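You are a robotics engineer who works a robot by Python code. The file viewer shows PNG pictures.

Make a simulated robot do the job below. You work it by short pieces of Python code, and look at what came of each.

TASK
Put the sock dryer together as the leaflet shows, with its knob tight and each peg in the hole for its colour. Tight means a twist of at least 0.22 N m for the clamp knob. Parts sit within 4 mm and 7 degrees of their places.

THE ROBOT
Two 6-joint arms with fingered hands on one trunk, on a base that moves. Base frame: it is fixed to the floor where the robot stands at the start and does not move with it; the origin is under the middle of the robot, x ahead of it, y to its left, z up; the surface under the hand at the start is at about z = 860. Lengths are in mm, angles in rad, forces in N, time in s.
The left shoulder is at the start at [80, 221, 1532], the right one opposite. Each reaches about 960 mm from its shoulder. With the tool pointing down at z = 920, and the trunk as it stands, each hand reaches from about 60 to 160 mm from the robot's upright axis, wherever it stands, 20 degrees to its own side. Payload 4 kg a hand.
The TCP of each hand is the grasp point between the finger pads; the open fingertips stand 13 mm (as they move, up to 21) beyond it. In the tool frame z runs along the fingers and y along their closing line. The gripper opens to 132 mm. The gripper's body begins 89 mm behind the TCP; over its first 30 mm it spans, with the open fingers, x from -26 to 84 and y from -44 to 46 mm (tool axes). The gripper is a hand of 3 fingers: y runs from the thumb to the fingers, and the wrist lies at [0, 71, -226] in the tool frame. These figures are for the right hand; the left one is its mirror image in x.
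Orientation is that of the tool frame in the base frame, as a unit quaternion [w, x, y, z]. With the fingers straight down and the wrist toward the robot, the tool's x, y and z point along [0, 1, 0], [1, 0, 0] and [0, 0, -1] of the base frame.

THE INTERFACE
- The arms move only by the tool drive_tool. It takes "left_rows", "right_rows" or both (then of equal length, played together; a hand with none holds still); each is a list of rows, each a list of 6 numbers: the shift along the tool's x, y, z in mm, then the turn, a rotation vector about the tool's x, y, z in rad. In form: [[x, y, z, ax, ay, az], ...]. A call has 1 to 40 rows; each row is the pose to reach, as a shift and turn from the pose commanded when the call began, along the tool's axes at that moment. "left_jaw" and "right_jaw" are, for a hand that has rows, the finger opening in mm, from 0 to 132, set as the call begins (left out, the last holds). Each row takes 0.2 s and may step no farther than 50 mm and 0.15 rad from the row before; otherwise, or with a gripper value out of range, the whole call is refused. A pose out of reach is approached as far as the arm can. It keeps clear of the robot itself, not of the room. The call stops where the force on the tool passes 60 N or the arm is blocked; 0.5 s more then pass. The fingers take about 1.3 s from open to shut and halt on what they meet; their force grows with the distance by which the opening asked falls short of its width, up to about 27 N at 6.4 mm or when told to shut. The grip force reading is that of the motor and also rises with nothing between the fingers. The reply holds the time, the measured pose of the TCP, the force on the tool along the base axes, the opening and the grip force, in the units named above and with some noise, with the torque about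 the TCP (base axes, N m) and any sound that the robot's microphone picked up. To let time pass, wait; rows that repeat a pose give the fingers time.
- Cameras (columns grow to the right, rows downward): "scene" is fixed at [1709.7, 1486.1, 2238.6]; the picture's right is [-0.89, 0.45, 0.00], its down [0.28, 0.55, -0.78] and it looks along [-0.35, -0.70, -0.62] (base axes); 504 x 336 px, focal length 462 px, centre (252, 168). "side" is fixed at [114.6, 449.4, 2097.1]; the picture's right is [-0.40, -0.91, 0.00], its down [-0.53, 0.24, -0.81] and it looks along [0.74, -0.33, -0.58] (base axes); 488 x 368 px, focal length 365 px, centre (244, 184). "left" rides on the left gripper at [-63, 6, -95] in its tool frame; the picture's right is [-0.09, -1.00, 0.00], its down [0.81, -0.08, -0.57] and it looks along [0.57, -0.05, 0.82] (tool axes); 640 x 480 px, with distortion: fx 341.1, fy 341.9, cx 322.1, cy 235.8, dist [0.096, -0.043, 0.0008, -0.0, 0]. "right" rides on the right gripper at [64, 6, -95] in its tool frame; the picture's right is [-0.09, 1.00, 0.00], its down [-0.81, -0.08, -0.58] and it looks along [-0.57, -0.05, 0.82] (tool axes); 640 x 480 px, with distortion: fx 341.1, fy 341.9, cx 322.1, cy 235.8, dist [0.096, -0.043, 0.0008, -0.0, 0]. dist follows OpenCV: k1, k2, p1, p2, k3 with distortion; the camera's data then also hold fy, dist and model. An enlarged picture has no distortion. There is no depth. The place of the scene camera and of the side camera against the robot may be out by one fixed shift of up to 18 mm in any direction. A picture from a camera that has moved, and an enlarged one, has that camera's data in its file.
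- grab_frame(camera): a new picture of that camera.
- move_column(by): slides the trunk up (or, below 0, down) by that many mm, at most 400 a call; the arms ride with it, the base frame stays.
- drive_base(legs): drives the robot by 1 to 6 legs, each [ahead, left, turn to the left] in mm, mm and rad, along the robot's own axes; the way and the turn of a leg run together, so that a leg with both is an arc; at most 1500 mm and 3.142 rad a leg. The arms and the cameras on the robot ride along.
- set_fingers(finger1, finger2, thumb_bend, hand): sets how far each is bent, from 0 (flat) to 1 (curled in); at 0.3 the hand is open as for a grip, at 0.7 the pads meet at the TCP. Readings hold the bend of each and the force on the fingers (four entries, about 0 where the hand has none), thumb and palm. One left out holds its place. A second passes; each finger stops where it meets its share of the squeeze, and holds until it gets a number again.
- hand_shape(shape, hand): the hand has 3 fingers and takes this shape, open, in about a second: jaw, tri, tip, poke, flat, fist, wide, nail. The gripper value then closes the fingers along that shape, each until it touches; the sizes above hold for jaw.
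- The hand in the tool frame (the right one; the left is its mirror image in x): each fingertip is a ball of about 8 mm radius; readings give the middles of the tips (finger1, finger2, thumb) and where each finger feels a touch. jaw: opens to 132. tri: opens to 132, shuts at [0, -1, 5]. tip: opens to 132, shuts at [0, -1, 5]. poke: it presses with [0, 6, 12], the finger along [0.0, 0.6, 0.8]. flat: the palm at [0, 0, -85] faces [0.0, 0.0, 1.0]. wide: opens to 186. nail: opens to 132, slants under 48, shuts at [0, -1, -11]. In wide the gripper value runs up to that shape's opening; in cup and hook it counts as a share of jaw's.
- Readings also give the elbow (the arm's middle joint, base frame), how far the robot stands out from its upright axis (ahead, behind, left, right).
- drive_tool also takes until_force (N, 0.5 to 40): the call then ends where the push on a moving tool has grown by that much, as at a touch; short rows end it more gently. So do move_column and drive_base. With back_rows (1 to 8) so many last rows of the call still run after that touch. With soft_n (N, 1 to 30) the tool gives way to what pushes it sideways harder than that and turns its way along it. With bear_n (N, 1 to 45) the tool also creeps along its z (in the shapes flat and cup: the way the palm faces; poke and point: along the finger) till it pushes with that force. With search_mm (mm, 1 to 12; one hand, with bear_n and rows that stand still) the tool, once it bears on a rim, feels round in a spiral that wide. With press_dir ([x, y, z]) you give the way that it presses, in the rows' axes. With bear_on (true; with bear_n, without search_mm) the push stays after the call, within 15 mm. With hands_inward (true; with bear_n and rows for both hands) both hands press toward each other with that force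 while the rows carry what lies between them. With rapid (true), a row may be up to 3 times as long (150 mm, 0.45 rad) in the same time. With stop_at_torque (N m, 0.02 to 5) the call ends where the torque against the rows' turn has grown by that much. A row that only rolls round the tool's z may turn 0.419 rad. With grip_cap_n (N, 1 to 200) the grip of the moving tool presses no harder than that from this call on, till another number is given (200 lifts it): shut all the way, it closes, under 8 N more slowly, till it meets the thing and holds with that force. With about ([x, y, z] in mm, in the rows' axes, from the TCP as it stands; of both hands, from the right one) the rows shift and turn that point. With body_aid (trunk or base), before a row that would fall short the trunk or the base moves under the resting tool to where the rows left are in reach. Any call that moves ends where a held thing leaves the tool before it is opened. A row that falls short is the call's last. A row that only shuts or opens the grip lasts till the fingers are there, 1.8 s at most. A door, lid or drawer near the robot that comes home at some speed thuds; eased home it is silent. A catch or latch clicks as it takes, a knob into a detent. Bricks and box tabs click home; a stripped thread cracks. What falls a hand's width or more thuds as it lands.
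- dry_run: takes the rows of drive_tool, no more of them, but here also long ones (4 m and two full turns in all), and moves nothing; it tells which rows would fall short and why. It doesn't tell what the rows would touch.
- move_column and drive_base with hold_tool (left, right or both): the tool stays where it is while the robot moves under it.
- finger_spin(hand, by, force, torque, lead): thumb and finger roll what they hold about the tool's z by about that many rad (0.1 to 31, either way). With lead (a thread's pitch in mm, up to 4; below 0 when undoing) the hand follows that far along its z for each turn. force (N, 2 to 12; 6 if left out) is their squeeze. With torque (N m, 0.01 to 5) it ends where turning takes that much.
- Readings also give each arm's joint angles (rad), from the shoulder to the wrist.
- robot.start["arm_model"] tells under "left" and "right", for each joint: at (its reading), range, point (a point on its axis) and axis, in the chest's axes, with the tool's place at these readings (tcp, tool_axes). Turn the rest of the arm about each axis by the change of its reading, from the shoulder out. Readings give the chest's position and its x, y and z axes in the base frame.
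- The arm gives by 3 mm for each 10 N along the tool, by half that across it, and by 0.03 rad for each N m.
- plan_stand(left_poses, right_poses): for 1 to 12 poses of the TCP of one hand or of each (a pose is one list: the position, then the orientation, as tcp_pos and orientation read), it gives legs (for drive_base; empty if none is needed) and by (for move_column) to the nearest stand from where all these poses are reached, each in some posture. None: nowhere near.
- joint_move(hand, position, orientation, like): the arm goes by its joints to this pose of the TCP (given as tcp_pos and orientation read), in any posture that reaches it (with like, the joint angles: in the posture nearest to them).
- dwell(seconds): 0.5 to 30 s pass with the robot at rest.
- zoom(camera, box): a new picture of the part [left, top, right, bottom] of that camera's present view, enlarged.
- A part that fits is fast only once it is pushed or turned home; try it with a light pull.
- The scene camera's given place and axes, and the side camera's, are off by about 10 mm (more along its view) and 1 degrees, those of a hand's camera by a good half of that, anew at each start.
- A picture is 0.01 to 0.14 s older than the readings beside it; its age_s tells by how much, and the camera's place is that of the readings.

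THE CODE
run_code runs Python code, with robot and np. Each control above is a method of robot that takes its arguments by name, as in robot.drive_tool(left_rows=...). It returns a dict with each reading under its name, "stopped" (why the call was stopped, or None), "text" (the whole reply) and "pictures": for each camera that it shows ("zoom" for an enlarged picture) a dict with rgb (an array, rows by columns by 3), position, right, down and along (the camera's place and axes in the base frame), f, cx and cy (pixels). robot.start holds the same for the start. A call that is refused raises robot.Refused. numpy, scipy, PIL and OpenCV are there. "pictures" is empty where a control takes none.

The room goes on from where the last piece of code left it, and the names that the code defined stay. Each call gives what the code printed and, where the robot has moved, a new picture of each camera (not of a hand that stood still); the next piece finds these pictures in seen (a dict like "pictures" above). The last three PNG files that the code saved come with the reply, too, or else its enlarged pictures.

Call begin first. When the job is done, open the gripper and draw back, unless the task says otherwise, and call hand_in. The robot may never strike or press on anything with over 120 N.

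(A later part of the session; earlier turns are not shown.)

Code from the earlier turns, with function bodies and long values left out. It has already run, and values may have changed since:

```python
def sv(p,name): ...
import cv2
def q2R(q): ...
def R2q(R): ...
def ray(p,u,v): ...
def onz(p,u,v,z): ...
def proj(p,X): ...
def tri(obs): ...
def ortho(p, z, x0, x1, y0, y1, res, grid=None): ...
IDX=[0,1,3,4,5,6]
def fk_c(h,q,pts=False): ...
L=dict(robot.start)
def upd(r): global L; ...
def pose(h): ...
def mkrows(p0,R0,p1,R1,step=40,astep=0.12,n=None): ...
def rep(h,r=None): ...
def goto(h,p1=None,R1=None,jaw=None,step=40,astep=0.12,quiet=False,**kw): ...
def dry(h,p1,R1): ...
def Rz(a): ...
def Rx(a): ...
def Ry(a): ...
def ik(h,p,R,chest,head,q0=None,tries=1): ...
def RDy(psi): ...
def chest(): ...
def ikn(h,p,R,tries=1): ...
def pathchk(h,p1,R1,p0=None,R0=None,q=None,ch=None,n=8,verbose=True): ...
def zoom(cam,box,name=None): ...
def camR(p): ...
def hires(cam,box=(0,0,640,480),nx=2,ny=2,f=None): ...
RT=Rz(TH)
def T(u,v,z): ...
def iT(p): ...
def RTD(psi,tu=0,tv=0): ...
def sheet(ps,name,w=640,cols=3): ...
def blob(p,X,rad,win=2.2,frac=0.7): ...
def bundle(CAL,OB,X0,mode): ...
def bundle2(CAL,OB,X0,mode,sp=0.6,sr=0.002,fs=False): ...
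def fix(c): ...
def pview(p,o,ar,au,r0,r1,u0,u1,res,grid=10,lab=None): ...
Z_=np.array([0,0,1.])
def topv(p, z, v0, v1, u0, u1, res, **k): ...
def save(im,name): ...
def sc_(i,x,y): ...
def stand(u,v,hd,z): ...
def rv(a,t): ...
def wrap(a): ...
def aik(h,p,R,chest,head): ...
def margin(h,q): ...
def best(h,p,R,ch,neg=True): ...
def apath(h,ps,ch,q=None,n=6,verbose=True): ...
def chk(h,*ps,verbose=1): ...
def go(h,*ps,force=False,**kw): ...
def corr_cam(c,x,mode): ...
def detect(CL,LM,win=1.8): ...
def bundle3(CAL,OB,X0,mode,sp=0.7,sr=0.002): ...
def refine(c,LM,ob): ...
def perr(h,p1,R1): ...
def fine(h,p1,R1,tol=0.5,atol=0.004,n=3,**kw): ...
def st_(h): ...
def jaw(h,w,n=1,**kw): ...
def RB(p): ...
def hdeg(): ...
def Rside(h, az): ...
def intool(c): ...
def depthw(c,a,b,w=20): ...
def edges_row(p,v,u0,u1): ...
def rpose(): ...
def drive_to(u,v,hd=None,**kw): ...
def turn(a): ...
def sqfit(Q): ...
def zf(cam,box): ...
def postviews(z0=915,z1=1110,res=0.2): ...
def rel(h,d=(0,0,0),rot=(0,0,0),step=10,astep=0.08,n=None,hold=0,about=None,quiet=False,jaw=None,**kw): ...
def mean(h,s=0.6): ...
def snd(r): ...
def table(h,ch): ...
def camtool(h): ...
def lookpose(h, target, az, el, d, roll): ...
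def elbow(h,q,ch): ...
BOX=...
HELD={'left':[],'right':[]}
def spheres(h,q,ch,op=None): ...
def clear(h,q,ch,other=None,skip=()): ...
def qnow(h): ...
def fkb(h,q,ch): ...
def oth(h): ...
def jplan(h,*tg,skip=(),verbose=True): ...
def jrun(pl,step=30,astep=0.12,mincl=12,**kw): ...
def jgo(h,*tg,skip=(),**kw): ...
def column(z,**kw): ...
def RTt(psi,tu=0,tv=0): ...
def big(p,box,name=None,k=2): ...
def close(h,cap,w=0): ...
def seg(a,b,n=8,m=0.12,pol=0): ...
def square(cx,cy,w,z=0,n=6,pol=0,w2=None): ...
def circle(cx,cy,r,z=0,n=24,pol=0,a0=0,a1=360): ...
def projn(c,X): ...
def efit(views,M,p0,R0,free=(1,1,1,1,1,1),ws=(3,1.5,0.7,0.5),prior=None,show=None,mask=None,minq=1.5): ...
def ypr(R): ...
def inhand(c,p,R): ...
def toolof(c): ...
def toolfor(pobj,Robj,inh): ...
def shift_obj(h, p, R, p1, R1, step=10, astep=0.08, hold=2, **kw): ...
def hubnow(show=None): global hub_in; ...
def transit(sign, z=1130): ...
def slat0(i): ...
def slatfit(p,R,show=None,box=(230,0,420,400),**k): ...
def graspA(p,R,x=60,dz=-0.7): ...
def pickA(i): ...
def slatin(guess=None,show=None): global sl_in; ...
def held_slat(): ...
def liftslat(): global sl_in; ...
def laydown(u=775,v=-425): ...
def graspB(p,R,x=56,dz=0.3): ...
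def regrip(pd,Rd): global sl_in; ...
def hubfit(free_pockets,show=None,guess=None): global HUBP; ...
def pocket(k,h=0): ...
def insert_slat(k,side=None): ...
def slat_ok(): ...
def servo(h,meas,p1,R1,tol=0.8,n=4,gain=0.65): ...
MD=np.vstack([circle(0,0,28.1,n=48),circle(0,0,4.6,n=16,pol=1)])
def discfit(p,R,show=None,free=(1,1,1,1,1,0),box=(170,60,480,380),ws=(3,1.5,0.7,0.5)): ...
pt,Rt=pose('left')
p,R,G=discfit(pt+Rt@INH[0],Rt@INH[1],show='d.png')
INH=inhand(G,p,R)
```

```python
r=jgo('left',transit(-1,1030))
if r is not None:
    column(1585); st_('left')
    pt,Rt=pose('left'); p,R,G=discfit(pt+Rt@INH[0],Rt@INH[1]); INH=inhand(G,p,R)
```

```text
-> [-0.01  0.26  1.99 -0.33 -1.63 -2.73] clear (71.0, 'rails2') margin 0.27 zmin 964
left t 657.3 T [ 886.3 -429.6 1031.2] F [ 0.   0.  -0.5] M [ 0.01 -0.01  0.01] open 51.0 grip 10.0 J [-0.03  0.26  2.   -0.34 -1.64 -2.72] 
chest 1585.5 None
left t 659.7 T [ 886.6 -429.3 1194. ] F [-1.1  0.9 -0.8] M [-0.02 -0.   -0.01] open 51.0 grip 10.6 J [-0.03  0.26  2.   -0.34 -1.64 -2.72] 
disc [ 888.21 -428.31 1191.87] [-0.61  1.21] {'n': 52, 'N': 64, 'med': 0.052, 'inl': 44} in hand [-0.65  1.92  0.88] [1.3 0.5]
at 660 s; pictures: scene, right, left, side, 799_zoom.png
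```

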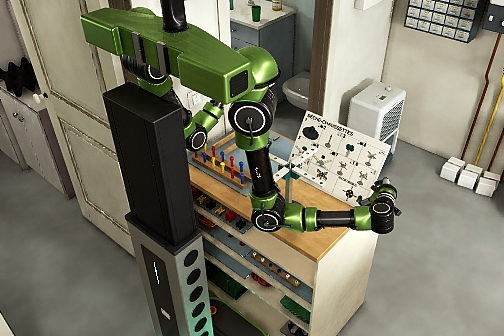

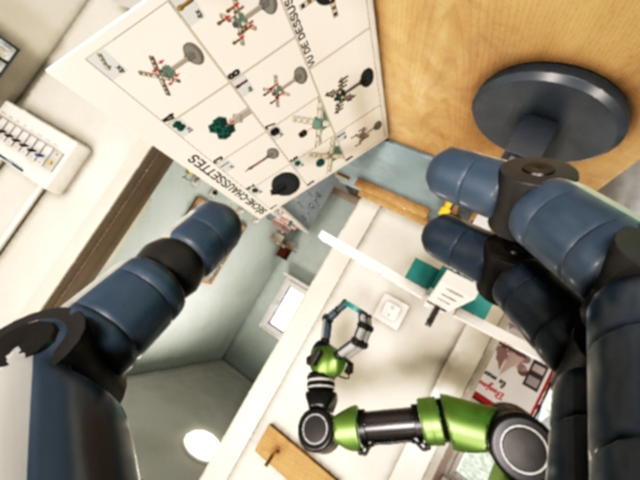

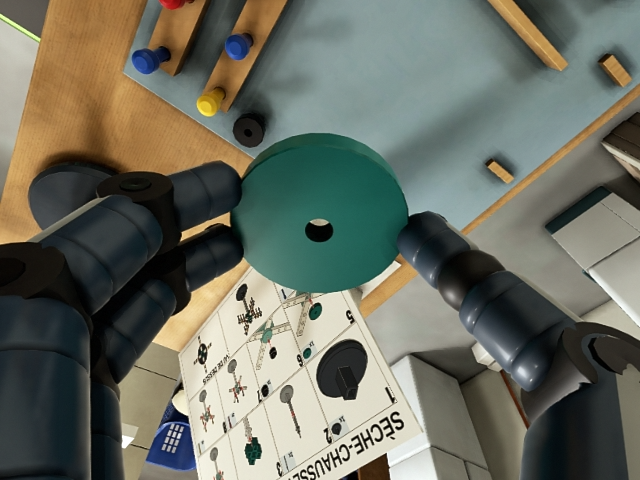

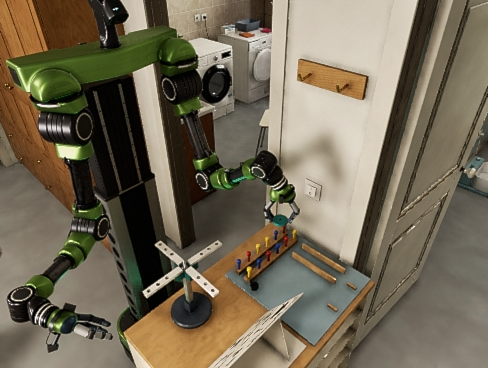

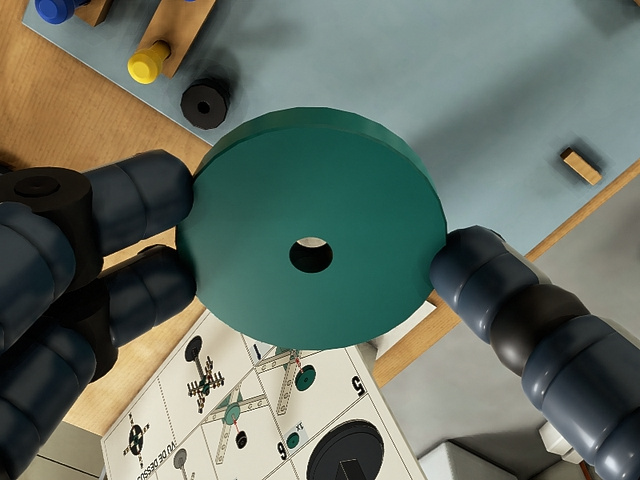

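```python
for u,v in [(1500,-220),(1570,-260)]:
    ch=stand(u,v,180,1585)
    print(u,v,clear('left',qnow('left'),ch),clear('right',qnow('right'),ch))
drive_to(1570,-260)
ch=chest()
for psi in (70,45,20,0,-20):
    for z in (1128,1185):
        m,q=best('left',T(1024,-82,z),RTD(psi),ch); print(psi,z,round(m,2),None if q is None else q[IDX].round(2))
st_('left');st_('right')
```

```text
1500 -220 (164.0, 'wall8') (86.0, 'S+v1')
1570 -260 (108.0, 'frame28') (78.0, 'S+v2')
robot [1571.3 -262.7 -179.8] None stands out [632.0, 290.0, 322.0, 607.0]
70 1128 0.08 [-0.81  0.82  0.84 -0.66 -1.93 -1.27]
70 1185 -0.04 [-0.81  0.84  0.98 -0.7  -2.05 -1.38]
45 1128 0.27 [-0.82  0.7   1.05 -0.71 -1.74 -1.67]
45 1185 0.16 [-0.82  0.73  1.17 -0.73 -1.85 -1.77]
20 1128 0.48 [-0.81  0.61  1.23 -0.63 -1.52 -2.05]
20 1185 0.37 [-0.81  0.64  1.33 -0.63 -1.64 -2.14]
0 1128 0.62 [-0.79  0.54  1.33 -0.48 -1.37 -2.38]
0 1185 0.51 [-0.79  0.59  1.43 -0.47 -1.49 -2.45]
-20 1128 0.26 [-0.75  0.51  1.4  -0.26 -1.26 -2.74]
-20 1185 0.22 [-0.75  0.55  1.49 -0.25 -1.39 -2.78]
left t 661.9 T [1007.9 -507.3 1195.9] F [ 0.4 -0.3 -0.1] M [-0.04  0.01 -0.03] open 50.5 grip 10.4 J [-0.03  0.26  2.   -0.34 -1.64 -2.72] 
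right t 661.9 T [1103.   158.7 1140.2] F [ 0.1  0.2 -0.5] M [0.   0.   0.03] open 59.8 grip 0.0 J [ 1.01  0.02  1.72  1.46 -1.39  2.41]
at 662 s; pictures: scene, right, left, side
```

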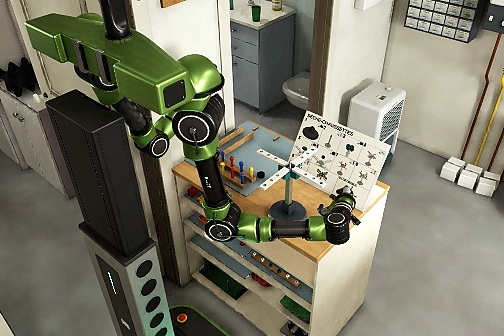

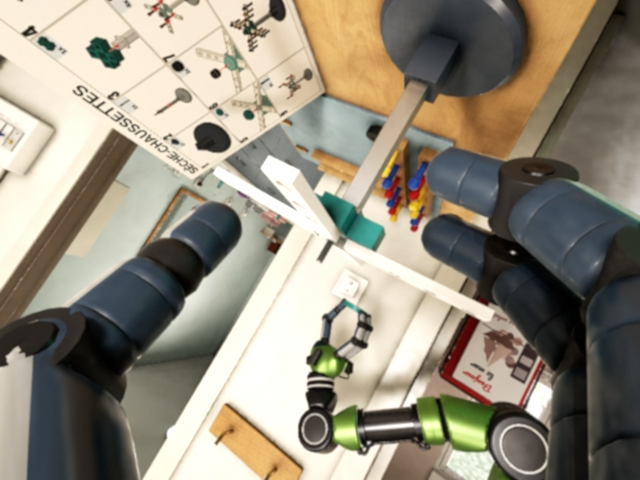

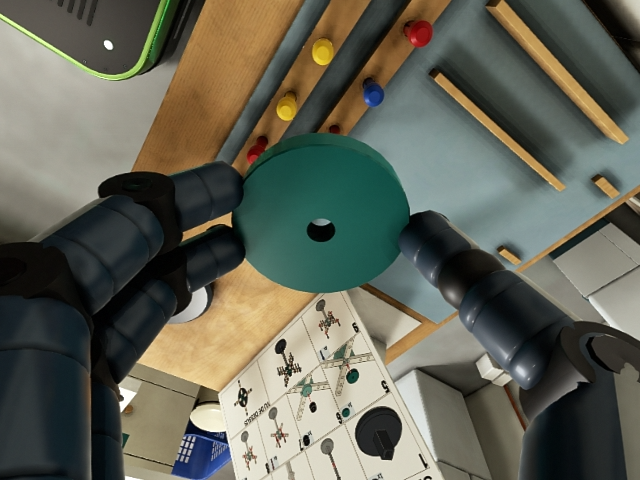

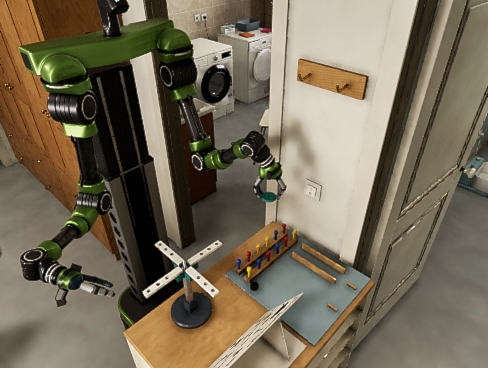

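```python
R20=RTD(20); ST=T(1024,-82,1148)
p1=ST+R20[:,0]*38+Z_*50
r=jgo('left',(T(1000,-330,1215),RTD(15)),(p1,R20))
G1=zf('left',(200,0,440,180)); sv(G1,'a.png')
Zr=zf('right',(270,170,410,310)); sv(Zr,'b.png')
```

```text
-> [-0.38  0.37  1.89 -0.39 -1.67 -2.66] clear (91.0, 'S-v11') margin 0.34 zmin 1196
  -> [-0.84  0.76  1.16 -0.63 -1.61 -2.09] clear (30.0, 'stud12') margin 0.4 zmin 1197
SOUND: heard: thud
PROBLEM 87.93088202352335 stopped in row 16 (left hand): the held thing left the tool; the commanded pose is now the measured one
left t 665.4 T [ 987.9 -131.9 1197.4] F [ 0.4 -0.4  0.3] M [ 0.05 -0.   -0.01] open 25.6 grip 0.0 J [-0.7   0.64  1.4  -0.56 -1.64 -2.26] stopped in row 16 (left hand): the held thing left the tool; the commanded pose is now the measured one
at 666 s; pictures: scene, left, side, a.png, b.png
```

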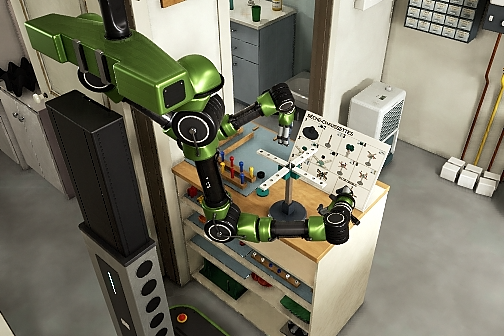

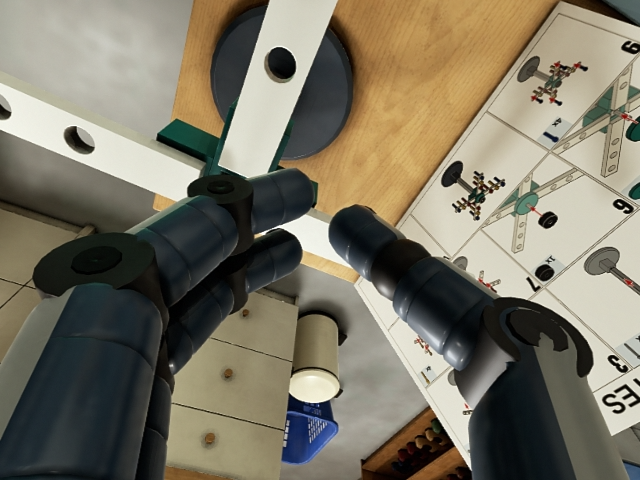

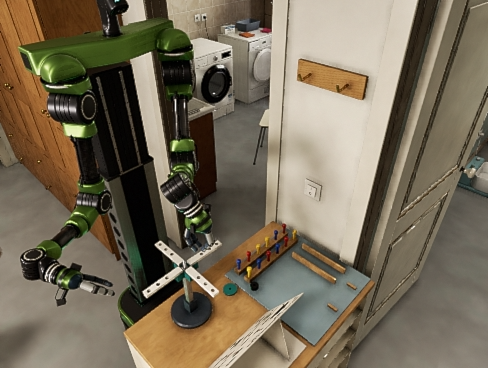

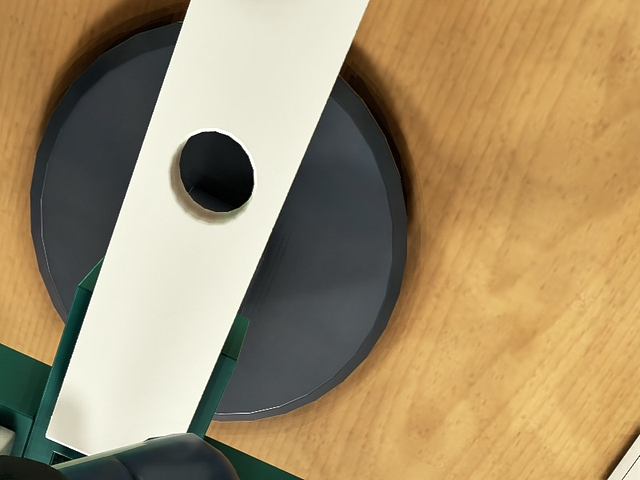

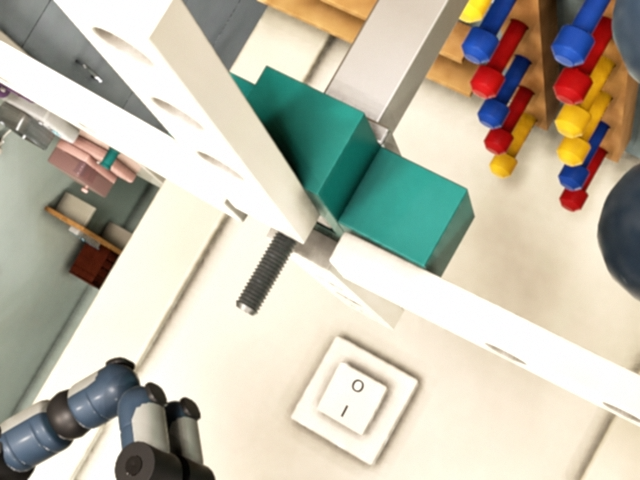

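```python
HELD['left']=[]
a=zoom('side',[190,220,310,310]); sv(a,'a.png')
b=zoom('scene',[200,130,330,230]); sv(b,'b.png')
c=robot.grab_frame(camera='side')['pictures']['side']
print(iT(onz(c,230,289,875)), iT(onz(c,254,286,890)))
print(L['text'])
```

```text
[ 986.077 -276.303  875.   ] [ 917.835 -347.002  890.   ]
clock: 665.4
left_tcp_pos: [965.4, 247.8, 1197.4]
left_orientation: [0.005, 0.415, 0.91, 0.011]
left_wrist_force: [0.5, -0.2, 0.3]
left_ft_torque: [0.05, 0.02, -0.01]
left_opening: 25.6
left_gripper_force: 0.0
left_shape: jaw
left_bend: [0.62, 0.62, 0.63]
left_finger forces: [0.0, 0.0, 0.0, 0.1, 0.0, 0.0]
left_fingertips: [[-12.1, 22.0, 4.7], [12.6, 21.8, 4.1], [-0.4, -20.8, 4.3]]
left_joint angles: [-0.703, 0.637, 0.0, 1.4, -0.565, -1.635, -2.264]
left_elbow: [1323.5, 189.4, 1306.5]
right_tcp_pos: [964.7, 558.8, 1141.8]
right_orientation: [0.115, 0.481, 0.743, -0.45]
right_wrist_force: [0.6, -0.5, -0.3]
right_ft_torque: [0.0, -0.02, 0.0]
right_opening: 59.8
right_gripper_force: 0.1
right_shape: jaw
right_bend: [0.52, 0.52, 0.52]
right_finger forces: [0.1, 0.1, 0.1, 0.0, 0.0, 0.1]
right_fingertips: [[11.7, 38.7, 5.6], [-12.2, 37.6, 4.7], [-0.1, -39.0, 4.2]]
right_joint angles: [1.007, 0.014, 0.0, 1.73, 1.463, -1.389, 2.409]
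right_elbow: [1362.3, 547.6, 1209.9]
left joints allow a turn about the tool's z of: [0.698, -0.698]
trunk travel left (down, up): [-838.0, 2.0]
robot x, y, heading: [1555.3, 345.2, -2.755]
stands out: [648.0, 290.0, 320.0, 606.0]
chest position: [1553.2, 346.2, 1585.9]
chest axes: [[-0.9262, -0.377, -0.0022], [0.377, -0.9262, 0.0011], [-0.0024, 0.0002, 1.0]]
heard: thud
stopped in row 16 (left hand): the held thing left the tool; the commanded pose is now the measured one
at 666 s; pictures: a.png, b.png
```

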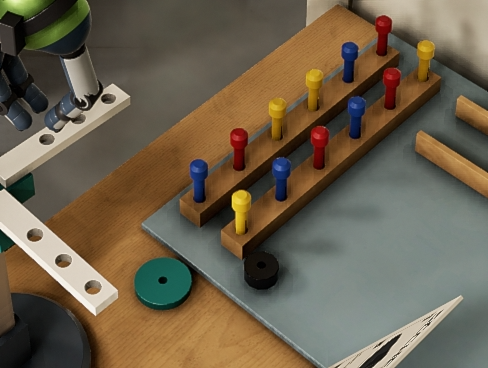

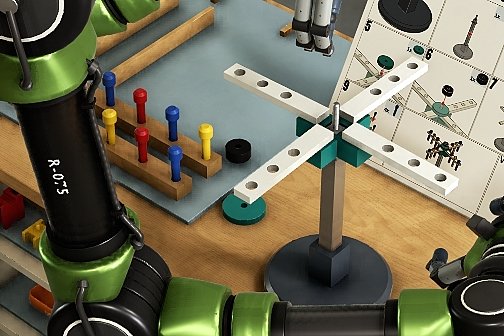

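```python
BOX['disc']=[955,1017,-307,-245,866,876]
DP=T(986,-276,879)
for u,v,z in [(1571,-262,1585),(1571,-262,1450),(1500,-230,1585),(1500,-230,1500),(1450,-180,1585),(1450,-180,1500),(1450,-180,1420)]:
    ch=stand(u,v,180,z); out=[]
    for psi in (90,120,150,165,180,195):
        m,q=best('left',DP,RTD(psi),ch)
        out.append((psi,round(m,2),None if q is None else clear('left',q,ch,skip=('table','disc'))))
    print(u,v,z,out, clear('right',qnow('right'),ch))
```

```text
1571 -262 1585 [(90, -9, None), (120, -9, None), (150, -9, None), (165, -9, None), (180, -9, None), (195, -9, None)] (77.0, 'S+v2')
1571 -262 1450 [(90, np.float64(0.16), (-35.0, 'S-v10')), (120, np.float64(-0.0), (-42.0, 'S-v14')), (150, np.float64(-0.06), (-20.0, 'S-v14')), (165, np.float64(-0.06), (-4.0, 'S-v14')), (180, np.float64(-0.04), (11.0, 'S-v14')), (195, np.float64(-0.01), (18.0, 'knob3'))] (95.0, 'table0')
1500 -230 1585 [(90, np.float64(0.42), (-35.0, 'S-v10')), (120, np.float64(0.2), (-19.0, 'S-v14')), (150, -9, None), (165, -9, None), (180, np.float64(0.01), (20.0, 'S-v14')), (195, np.float64(0.19), (18.0, 'knob3'))] (76.0, 'S+v1')
1500 -230 1500 [(90, np.float64(0.16), (-35.0, 'S-v10')), (120, np.float64(-0.04), (-42.0, 'S-v14')), (150, np.float64(-0.13), (-20.0, 'S-v14')), (165, np.float64(-0.13), (-5.0, 'S-v14')), (180, np.float64(-0.11), (10.0, 'S-v14')), (195, np.float64(-0.05), (18.0, 'knob3'))] (94.0, 'S+v1')
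1450 -180 1585 [(90, np.float64(0.34), (-35.0, 'S-v10')), (120, np.float64(0.15), (-34.0, 'S-v14')), (150, np.float64(0.06), (-21.0, 'S-v14')), (165, np.float64(0.05), (-7.0, 'S-v14')), (180, np.float64(0.07), (7.0, 'S-v14')), (195, np.float64(0.11), (18.0, 'knob3'))] (124.0, 'S+v1')
1450 -180 1500 [(90, np.float64(0.12), (-35.0, 'S-v10')), (120, np.float64(-0.11), (-45.0, 'S-v14')), (150, np.float64(-0.23), (-25.0, 'S-v14')), (165, np.float64(-0.24), (-10.0, 'S-v14')), (180, np.float64(-0.22), (5.0, 'S-v14')), (195, np.float64(-0.16), (18.0, 'knob3'))] (136.0, 'S+v1')
1450 -180 1420 [(90, np.float64(-0.06), (-35.0, 'S-v10')), (120, np.float64(-0.31), (-44.0, 'S-v14')), (150, np.float64(-0.46), (-25.0, 'S-v14')), (165, np.float64(-0.48), (-10.0, 'S-v14')), (180, np.float64(-0.45), (5.0, 'S-v14')), (195, np.float64(-0.37), (18.0, 'knob3'))] (99.0, 'table1')
at 666 s; pictures: none, as the robot has not moved
```

```python
BOX.pop('pegs')
PV=[-346,-404,-463,-520,-578,-636]
for i,v in enumerate(PV):
    BOX[f'pN{i}']=[951,969,v-9,v+9,870,941]; BOX[f'pF{i}']=[1011,1029,v-9,v+9,870,941]
BOX['rackN']=[949,971,-652,-330,866,891]; BOX['rackF']=[1009,1031,-652,-330,866,891]
import time; t0=time.time(); res=[]
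for u,v,z in [(1571,-262,1500),(1530,-262,1540),(1500,-230,1560),(1500,-150,1560),(1450,-180,1585),(1450,-100,1585),(1450,-262,1585),(1530,-150,1500),(1560,-100,1450)]:
    ch=stand(u,v,180,z); out=[]
    for psi in (-170,-160,-150,-90,-60,-20,-10,0,10,20):
        m,q=best('left',DP,RTD(psi),ch)
        if q is not None and m>0.03:
            c=clear('left',q,ch,skip=('table','disc'))
            if c[0]>-8: out.append((psi,round(float(m),2),c))
    print(u,v,z,out, clear('right',qnow('right'),ch))
print(time.time()-t0)
```

```text
1571 -262 1500 [(-150, 0.2, (10.0, 'knob3')), (-90, 0.67, (-1.0, 'pN05')), (-60, 0.76, (-3.0, 'pF05'))] (73.0, 'S+v2')
1530 -262 1540 [(-170, 0.11, (21.0, 'knob3')), (-160, 0.23, (15.0, 'knob3')), (-150, 0.28, (10.0, 'knob3')), (-90, 0.74, (-1.0, 'pN05')), (-60, 0.79, (-3.0, 'pF05'))] (64.0, 'S+v1')
1500 -230 1560 [(-170, 0.16, (21.0, 'knob3')), (-160, 0.19, (15.0, 'knob3')), (-150, 0.23, (10.0, 'knob3')), (-90, 0.72, (-1.0, 'pN05')), (-60, 0.86, (-3.0, 'pF05'))] (76.0, 'S+v1')
1500 -150 1560 [(-170, 0.06, (9.0, 'S-v14')), (-160, 0.09, (15.0, 'knob3')), (-150, 0.13, (10.0, 'knob3')), (-90, 0.6, (-1.0, 'pN05')), (-60, 0.93, (-2.0, 'pF05')), (-20, 0.09, (-3.0, 'S-v10'))] (155.0, 'S+v1')
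1450 -180 1585 [(-170, 0.09, (16.0, 'S-v14')), (-160, 0.13, (15.0, 'knob3')), (-150, 0.18, (10.0, 'knob3')), (-90, 0.69, (-1.0, 'pN05')), (-60, 0.99, (-2.0, 'pF05'))] (124.0, 'S+v1')
1450 -100 1585 [(-170, 0.04, (2.0, 'S-v14')), (-160, 0.06, (11.0, 'S-v14')), (-150, 0.1, (10.0, 'knob3')), (-90, 0.56, (-1.0, 'pN05')), (-60, 0.89, (-2.0, 'pF05')), (-20, 0.29, (-3.0, 'S-v10'))] (204.0, 'S+v1')
1450 -262 1585 [(-170, 0.19, (21.0, 'knob3')), (-160, 0.24, (15.0, 'knob3')), (-150, 0.29, (10.0, 'knob3')), (-90, 0.83, (-1.0, 'pN05')), (-60, 0.77, (-3.0, 'pF05')), (-20, 0.13, (-2.0, 'S-v10'))] (42.0, 'S+v1')
1530 -150 1500 [(-90, 0.47, (-1.0, 'pN05')), (-60, 0.79, (-2.0, 'pF05')), (-20, 0.08, (-3.0, 'S-v10'))] (171.0, 'S+v1')
1560 -100 1450 [(-90, 0.32, (-1.0, 'pN05')), (-60, 0.62, (-2.0, 'pF05')), (-20, 0.2, (-3.0, 'S-v10'))] (176.0, 'table1')
0.1627810001373291
at 666 s; pictures: none, as the robot has not moved
```

```python
jaw('left',110)
VW=[]
for (psi,dx,z) in [(20,38,1198),(-15,20,1215)]:
    Rr=RTD(psi); r=jgo('left',(T(1024,-82,z)+Rr[:,0]*dx,Rr))
    if r is None: break
    upd(robot.dwell(seconds=0.6))
    G=fix(hires('left',(0,0,640,360),2,2)); VW.append(G); print(G['rgb'].shape)
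for i,G in enumerate(VW): save(topv(G,1121.8,-200,40,900,1150,0.3,grid=0),f't{i}.png')
```

```text
left t 667.4 T [ 988.3 -132.  1196.7] F [-0.6 -0.1 -0.7] M [ 0.01 -0.03  0.01] open 108.4 grip 0.1 J [-0.7   0.64  1.4  -0.56 -1.64 -2.26] 
  -> [-0.83  0.76  1.16 -0.63 -1.61 -2.09] clear (36.0, 'stud0') margin 0.4 zmin 1196
left t 668.6 T [1009.4  -45.  1198.6] F [ 0.6  0.5 -0.6] M [-0.01  0.01 -0.01] open 108.7 grip 0.1 J [-0.84  0.76  1.18 -0.63 -1.62 -2.09] 
(795, 1260, 3)
  -> [-0.79  0.61  1.48 -0.33 -1.47 -2.69] clear (57.0, 'S-u2') margin 0.31 zmin 1196
left t 670.9 T [1028.9  -63.6 1213.9] F [ 0.4 -0.7 -0.2] M [-0.01  0.    0.02] open 108.7 grip 0.0 J [-0.8   0.61  1.49 -0.34 -1.48 -2.69] 
(795, 1260, 3)
at 671 s; pictures: scene, left, side, t0.png, t1.png
```

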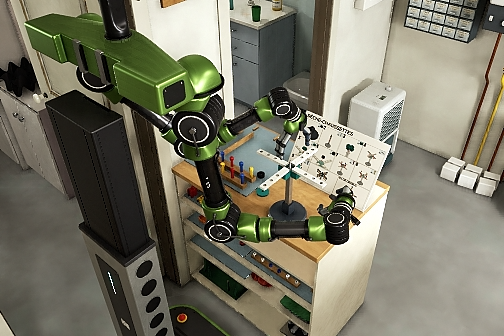

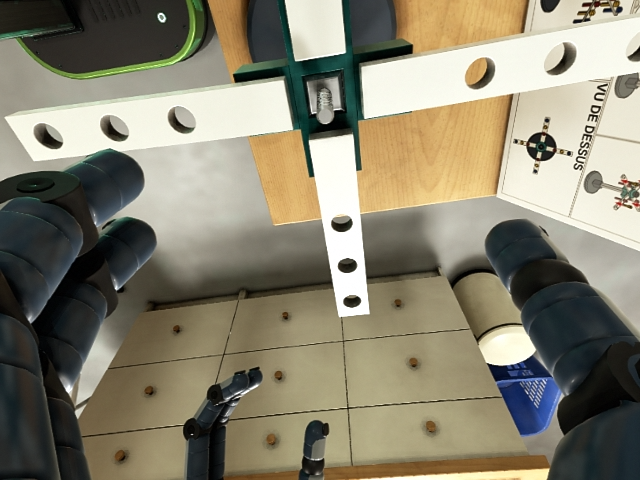

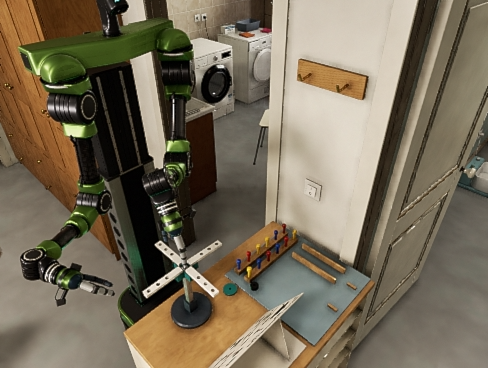

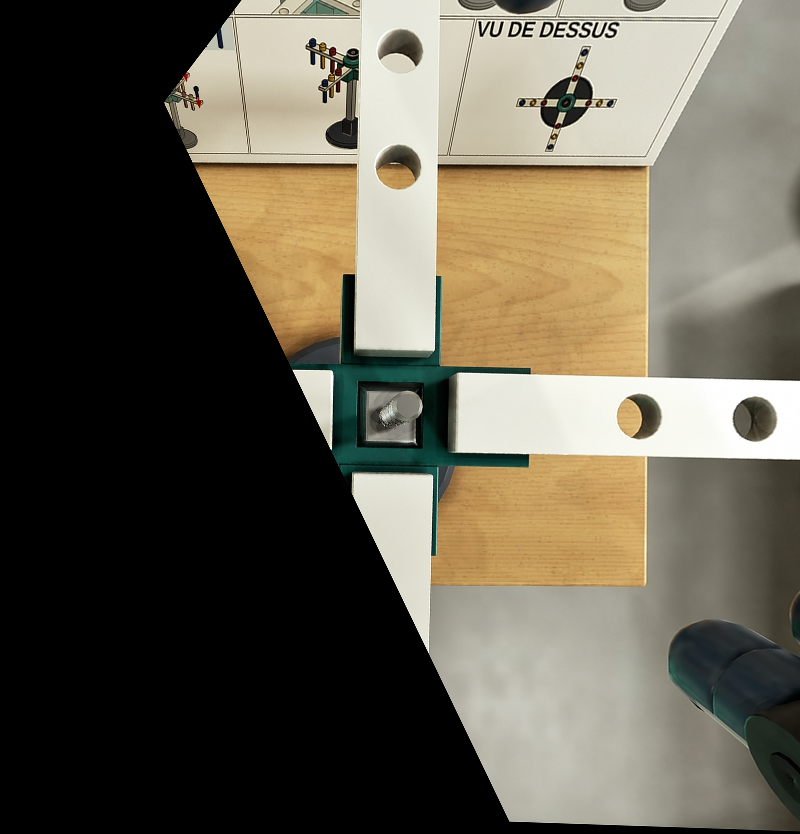

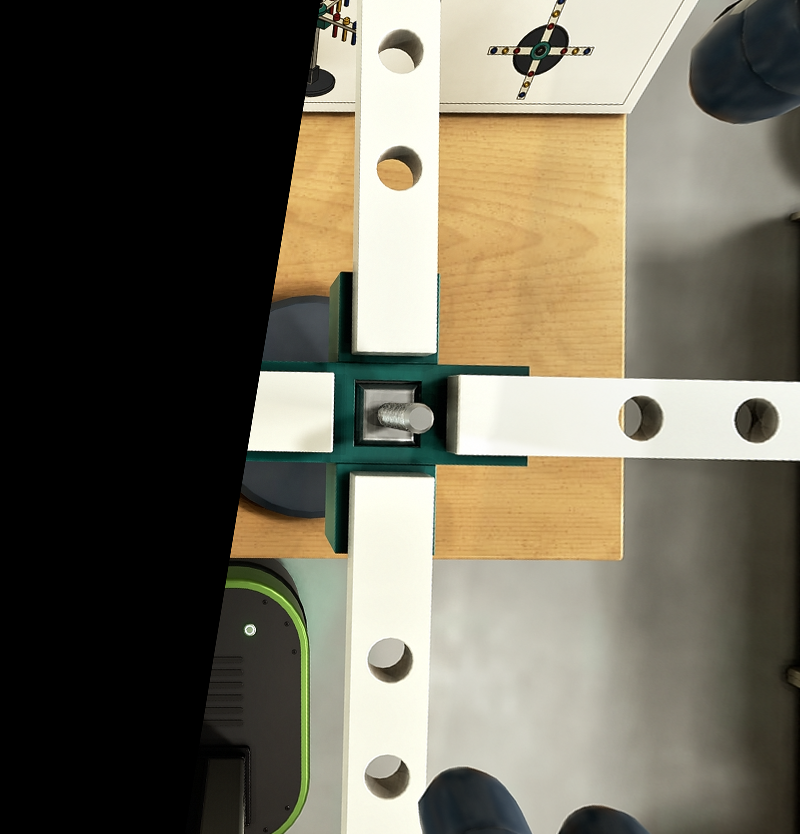

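```python
def fitc(views,p,r,pol=0,free=(1,1,1,0,0,0),ws=(2,1,0.6,0.5),show=None,R=None):
    return efit(views,circle(0,0,r,n=24,pol=pol),p,RT if R is None else R,free=free,ws=ws,show=show)
tips=[(0,(406,406)),(1,(419,417))]
obs=[]
for i,(x,y) in tips:
    X=T(900+y*0.3,-200+x*0.3,1121.8); obs.append((VW[i],proj(VW[i],[X])[0]))
for c,uv in obs: print(uv, [iT(onz(c,*uv,z)).round(1) for z in (1144,1148,1152)])
YAW=-1.1
def holeT(k,j,z=1121.0,c=(1024,-81.6)):
    a=np.radians(90*k+YAW); r=(74.5,110.4,146.3)[j]; return T(c[0]+r*np.cos(a),c[1]+r*np.sin(a),z)
HOLES={}
for k in range(3):
    for j in range(3):
        X=holeT(k,j); vs=[]
        for c in VW:
            uv=proj(c,[X])[0]
            if 30<uv[0]<c['rgb'].shape[1]-30 and 30<uv[1]<c['rgb'].shape[0]-30: vs.append(c)
        if not vs: continue
        out=[]
        for c in vs:
            pp,RR,q=fitc([c],X,6.8,free=(1,1,0,0,0,0)); out.append((iT(pp).round(1),q['inl']))
        pp,RR,q=fitc(vs,X,6.8) ; print(k,j,out,iT(pp).round(1),q)
ims=[]
for c,uv in obs:
    x,y=map(int,uv); ims.append(cv2.resize(c['rgb'][max(0,y-90):y+60,x-75:x+75],None,fx=3,fy=3,interpolation=cv2.INTER_CUBIC))
H=min(i.shape[0] for i in ims); save(np.hstack([i[-H:] for i in ims]),'a.png')
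```

```text
[656.226 150.464] [array([1023.9,  -81.5, 1144. ]), array([1024.3,  -82.1, 1148. ]), array([1024.7,  -82.7, 1152. ])]
[641.717 240.601] [array([1024.4,  -80.5, 1144. ]), array([1024.3,  -81.6, 1148. ]), array([1024.2,  -82.7, 1152. ])]
0 0 [(array([1098.3,  -82.9, 1121. ]), 22)] [1098.8  -82.6 1119.9] {'n': 20, 'N': 24, 'med': 0.021, 'inl': 20}
0 1 [(array([1133.4,  -83.8, 1121. ]), 20)] [1135.1  -83.2 1118.3] {'n': 20, 'N': 24, 'med': 0.018, 'inl': 20}
0 2 [(array([1168.3,  -84.8, 1121. ]), 14)] [1172.2  -83.7 1116. ] {'n': 24, 'N': 24, 'med': 0.045, 'inl': 24}
1 0 [(array([1024.7,   -7.9, 1121. ]), 23), (array([1025.3,   -7.4, 1121. ]), 22)] [1025.1   -9.4 1123.7] {'n': 40, 'N': 48, 'med': 0.132, 'inl': 36}
1 1 [(array([1025.5,   27. , 1121. ]), 22), (array([1026.1,   27.5, 1121. ]), 21)] [1025.8   25.8 1122.8] {'n': 41, 'N': 48, 'med': 0.133, 'inl': 28}
1 2 [(array([1026.3,   64.7, 1121. ]), 4), (array([1026.6,   62.3, 1121. ]), 18)] [1026.9   66.8 1116.4] {'n': 36, 'N': 48, 'med': 0.058, 'inl': 28}
2 0 [(array([ 949.6,  -80.5, 1121. ]), 19), (array([ 950.1,  -80.1, 1121. ]), 22)] [ 950.7  -80.6 1122.8] {'n': 41, 'N': 48, 'med': 0.101, 'inl': 37}
2 1 [(array([ 914.8,  -79.9, 1121. ]), 18), (array([ 914.9,  -79.7, 1121. ]), 19)] [ 915.2  -79.8 1121.5] {'n': 38, 'N': 48, 'med': 0.135, 'inl': 36}
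2 2 [(array([ 879.9,  -79.5, 1121. ]), 12)] [ 875.2  -78.7 1115.9] {'n': 23, 'N': 24, 'med': 0.087, 'inl': 23}
at 671 s; pictures: a.png
```

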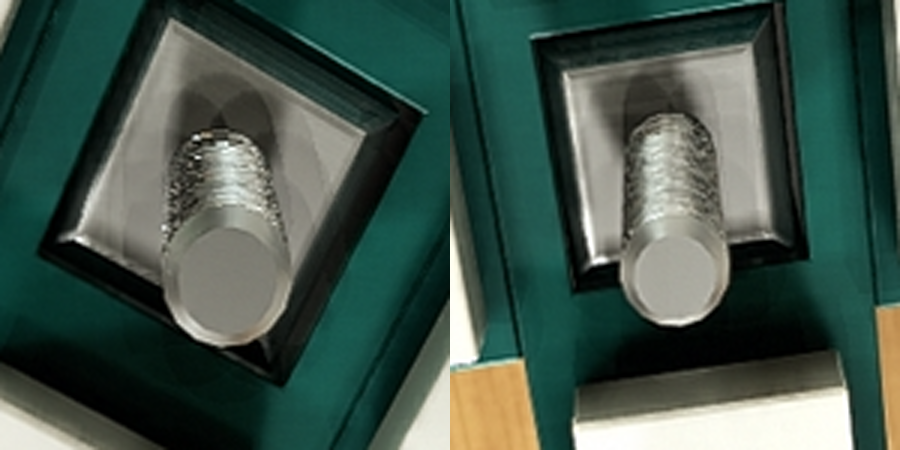

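```python
STUD=T(1024.3,-81.9,1148)
r=jgo('left',(T(1000,-330,1215),RTD(15)),transit(-1,1200),left_jaw=70)
if r is not None: r=jgo('left',transit(+1,1200))
for u,v,z in [(1500,-245,1560),(1480,-245,1575),(1470,-240,1585)]:
    ch=stand(u,v,180,z)
    print(u,v,z,clear('left',qnow('left'),ch),clear('right',qnow('right'),ch))
    for P_,psi in [(DP,-168),(DP+Z_*40,-168),(DP+Z_*100,-168),(T(917,-345,900),-90),(T(917,-345,960),-90),(T(917,-345,960),-130)]:
        m,q=best('left',P_,RTD(psi),ch); print('  ',iT(P_).round(),psi,round(m,2),None if q is None else (q[IDX].round(2),clear('left',q,ch,skip=('table','disc','knob'))))
```

```text
-> [-0.38  0.37  1.89 -0.39 -1.66 -2.66] clear (64.0, 'stud0') margin 0.34 zmin 1212
  -> [-0.01  0.26  2.   -0.33 -1.64 -2.74] clear (91.0, 'S-v0') margin 0.26 zmin 1200
left t 675.4 T [1011.4 -516.1 1200. ] F [0.6 0.7 0.3] M [ 0.01  0.02 -0.01] open 69.0 grip 0.1 J [-0.01  0.26  2.02 -0.33 -1.65 -2.74] 
  -> [ 0.15  0.28  1.98  0.42 -1.67  2.64] clear (63.0, 'wall3') margin 0.33 zmin 1200
left t 688.9 T [1011.7 -515.6 1197.9] F [-0.5  0.4 -0.3] M [-0.03  0.    0.01] open 69.0 grip 0.0 J [ 0.16  0.27  2.    0.42 -1.68  2.63] 
1500 -245 1560 (119.0, 'frame210') (66.0, 'S+v1')
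   [ 986. -276.  879.] -168 0.19 (array([-0.33,  0.54,  0.67,  0.35, -1.82,  0.52]), (24.0, 'rackN0'))
   [ 986. -276.  919.] -168 0.02 (array([-0.33,  0.47,  0.91,  0.37, -1.98,  0.59]), (11.0, 'S-v9'))
   [ 986. -276.  979.] -168 -0.16 (array([-0.33,  0.43,  1.16,  0.42, -2.17,  0.68]), (-13.0, 'S-v7'))
   [ 917. -345.  900.] -90 0.65 (array([-0.1 ,  0.39,  0.98,  0.71, -1.36,  1.52]), (11.0, 'rackN0'))
   [ 917. -345.  960.] -90 0.5 (array([-0.1 ,  0.35,  1.22,  0.7 , -1.51,  1.65]), (18.0, 'pN10'))
   [ 917. -345.  960.] -130 0.15 (array([-0.12,  0.51,  0.98,  0.6 , -1.86,  1.06]), (20.0, 'pN02'))
1480 -245 1575 (125.0, 'wall10') (63.0, 'S+v1')
   [ 986. -276.  879.] -168 0.2 (array([-0.35,  0.49,  0.71,  0.36, -1.81,  0.53]), (24.0, 'rackN0'))
   [ 986. -276.  919.] -168 0.04 (array([-0.35,  0.42,  0.95,  0.38, -1.97,  0.59]), (11.0, 'S-v9'))
   [ 986. -276.  979.] -168 -0.15 (array([-0.35,  0.37,  1.2 ,  0.42, -2.15,  0.68]), (-12.0, 'S-v7'))
   [ 917. -345.  900.] -90 0.66 (array([-0.1 ,  0.34,  1.02,  0.72, -1.34,  1.51]), (11.0, 'rackN0'))
   [ 917. -345.  960.] -90 0.51 (array([-0.1 ,  0.29,  1.26,  0.7 , -1.49,  1.64]), (18.0, 'pN10'))
   [ 917. -345.  960.] -130 0.15 (array([-0.12,  0.45,  1.03,  0.6 , -1.85,  1.06]), (20.0, 'pN02'))
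1470 -240 1585 (130.0, 'wall10') (68.0, 'S+v1')
   [ 986. -276.  879.] -168 0.21 (array([-0.34,  0.46,  0.73,  0.36, -1.8 ,  0.52]), (24.0, 'rackN0'))
   [ 986. -276.  919.] -168 0.05 (array([-0.34,  0.39,  0.97,  0.37, -1.95,  0.59]), (11.0, 'S-v9'))
   [ 986. -276.  979.] -168 -0.13 (array([-0.34,  0.34,  1.22,  0.41, -2.14,  0.67]), (-12.0, 'S-v7'))
   [ 917. -345.  900.] -90 0.67 (array([-0.09,  0.31,  1.02,  0.72, -1.33,  1.49]), (11.0, 'rackN0'))
   [ 917. -345.  960.] -90 0.52 (array([-0.09,  0.26,  1.27,  0.7 , -1.49,  1.62]), (18.0, 'pN10'))
   [ 917. -345.  960.] -130 0.16 (array([-0.12,  0.42,  1.05,  0.59, -1.85,  1.04]), (20.0, 'pN02'))
at 689 s; pictures: scene, left, side
```

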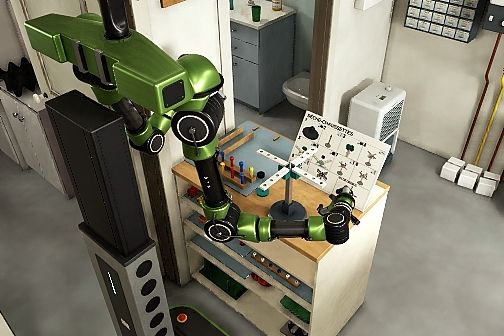

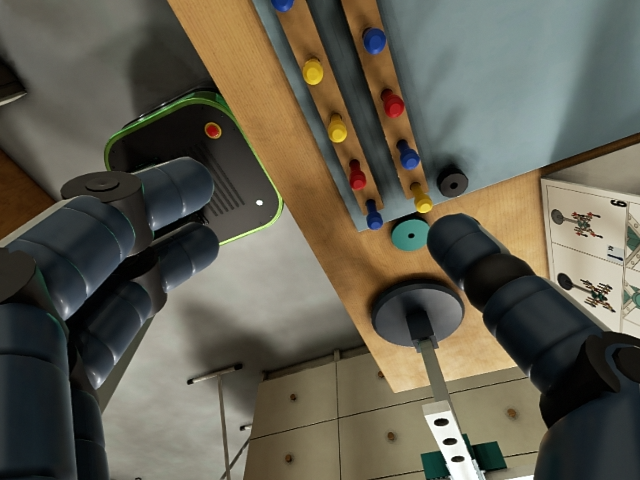

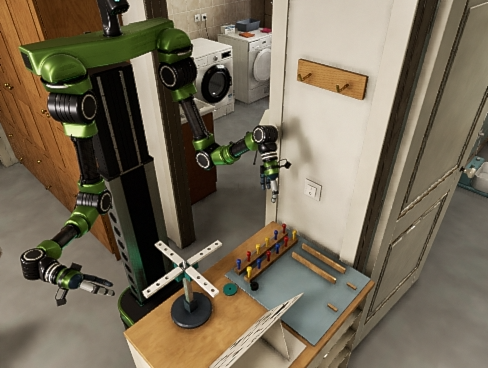

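```python
drive_to(1490,-240); column(1570)
VD=[]
for P_,psi in [(T(930,-420,1010),-85),(T(915,-345,985),-100)]:
    r=jgo('left',(P_,RTD(psi)),left_jaw=75)
    if r is None: break
    upd(robot.dwell(seconds=0.6))
    G=fix(hires('left',(0,0,640,360),2,2)); VD.append(G)
for i,G in enumerate(VD): save(topv(G,(890,876)[i],-480,-220,880,1060,0.3,grid=10),f't{i}.png')
```

```text
robot [1490.8 -240.9 -179.8] None stands out [628.0, 290.0, 340.0, 606.0]
chest 1571.9 None
  -> [ 0.06  0.26  1.47  0.7  -1.68  1.69] clear (55.0, 'pN20') margin 0.33 zmin 1010
left t 694.3 T [ 930.7 -418.7 1009.4] F [ 0.5 -0.2  0.2] M [ 0.01 -0.   -0.01] open 74.2 grip 0.0 J [ 0.06  0.25  1.48  0.71 -1.68  1.7 ] 
  -> [-0.09  0.36  1.25  0.7  -1.66  1.53] clear (42.0, 'pN10') margin 0.35 zmin 985
left t 696.0 T [ 913.5 -345.2  986.3] F [ 0.2  0.2 -0.2] M [ 0.04 -0.03 -0.04] open 74.2 grip 0.1 J [-0.1   0.35  1.27  0.69 -1.66  1.54]
at 697 s; pictures: scene, right, left, side, t0.png, t1.png
```

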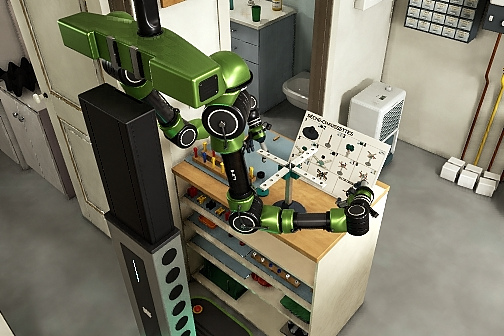

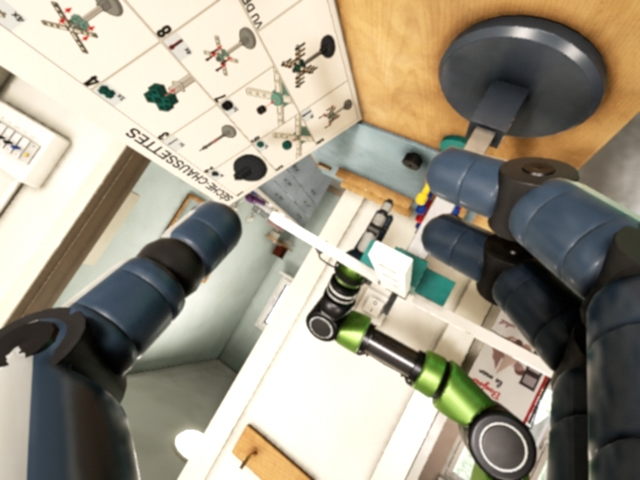

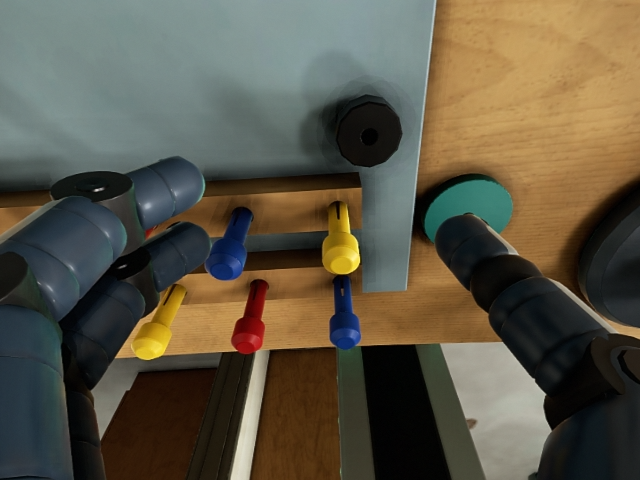

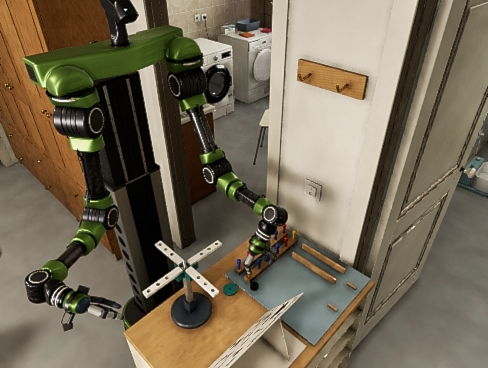

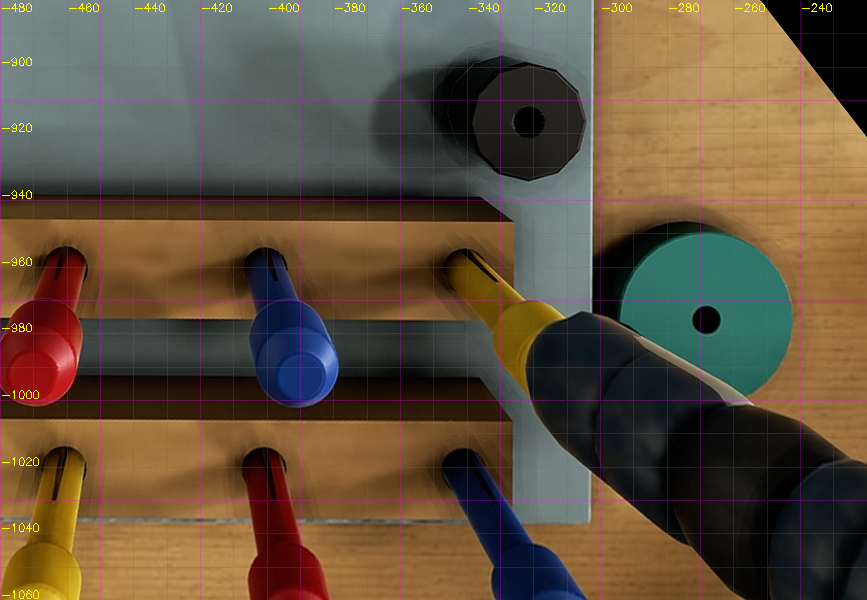

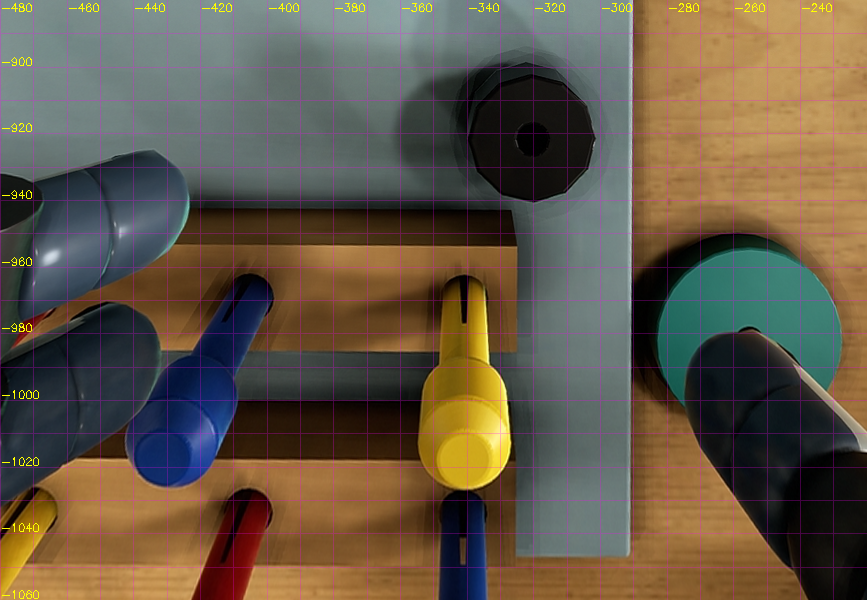

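```python
def poly(n,r,ph,z=0,m=3,pol=0):
    out=[]
    for k in range(n):
        a0,a1=np.radians(ph+360/n*k),np.radians(ph+360/n*(k+1)); A=np.array([np.cos(a0),np.sin(a0),0])*r; B=np.array([np.cos(a1),np.sin(a1),0])*r
        t=(B-A)/np.linalg.norm(B-A)
        for s in (np.arange(m)+1)/(m+1): P=A+(B-A)*s; out.append([P[0],P[1],z,*t,pol])
    return np.array(out)
pd,Rd,q=efit(VD,MD,T(982,-255,875.5),RT,free=(1,1,1,0,0,0),show='d.png'); print('disc',iT(pd),q)
for r_ in (16.5,17,17.5,18):
    MK=np.vstack([poly(12,r_,0),circle(0,0,4.6,n=12)])
    pk,Rk,q=efit(VD,MK,T(916.5,-321.5,889),RT,free=(1,1,1,0,0,1),ws=(2,1,0.6,0.5)); print(r_,'knob',iT(pk).round(2),ypr(Rk),q)
ims=[]
for c in VD:
    x,y=proj(c,[pk])[0].astype(int); im=c['rgb'][max(0,y-110):y+90,x-100:x+100]; im=(255*(im/255.)**0.5).astype('u1'); ims.append(cv2.resize(im,None,fx=2.5,fy=2.5,interpolation=cv2.INTER_CUBIC))
H=min(i.shape[0] for i in ims); save(np.hstack([i[-H:] for i in ims]),'a.png')
```

```text
disc [ 985.443 -253.4    871.279] {'n': 74, 'N': 128, 'med': 0.073, 'inl': 65}
16.5 knob [ 916.31 -321.75  890.6 ] [-0.03  0.    0.  ] {'n': 54, 'N': 96, 'med': 0.312, 'inl': 26}
17 knob [ 916.06 -322.59  892.45] [1.25 0.   0.  ] {'n': 68, 'N': 96, 'med': 0.073, 'inl': 56}
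17.5 knob [ 916.31 -321.9   890.89] [0.95 0.   0.  ] {'n': 75, 'N': 96, 'med': 0.15, 'inl': 52}
18 knob [ 916.44 -321.92  889.7 ] [0.99 0.   0.  ] {'n': 79, 'N': 96, 'med': 0.094, 'inl': 72}
at 697 s; pictures: a.png
```

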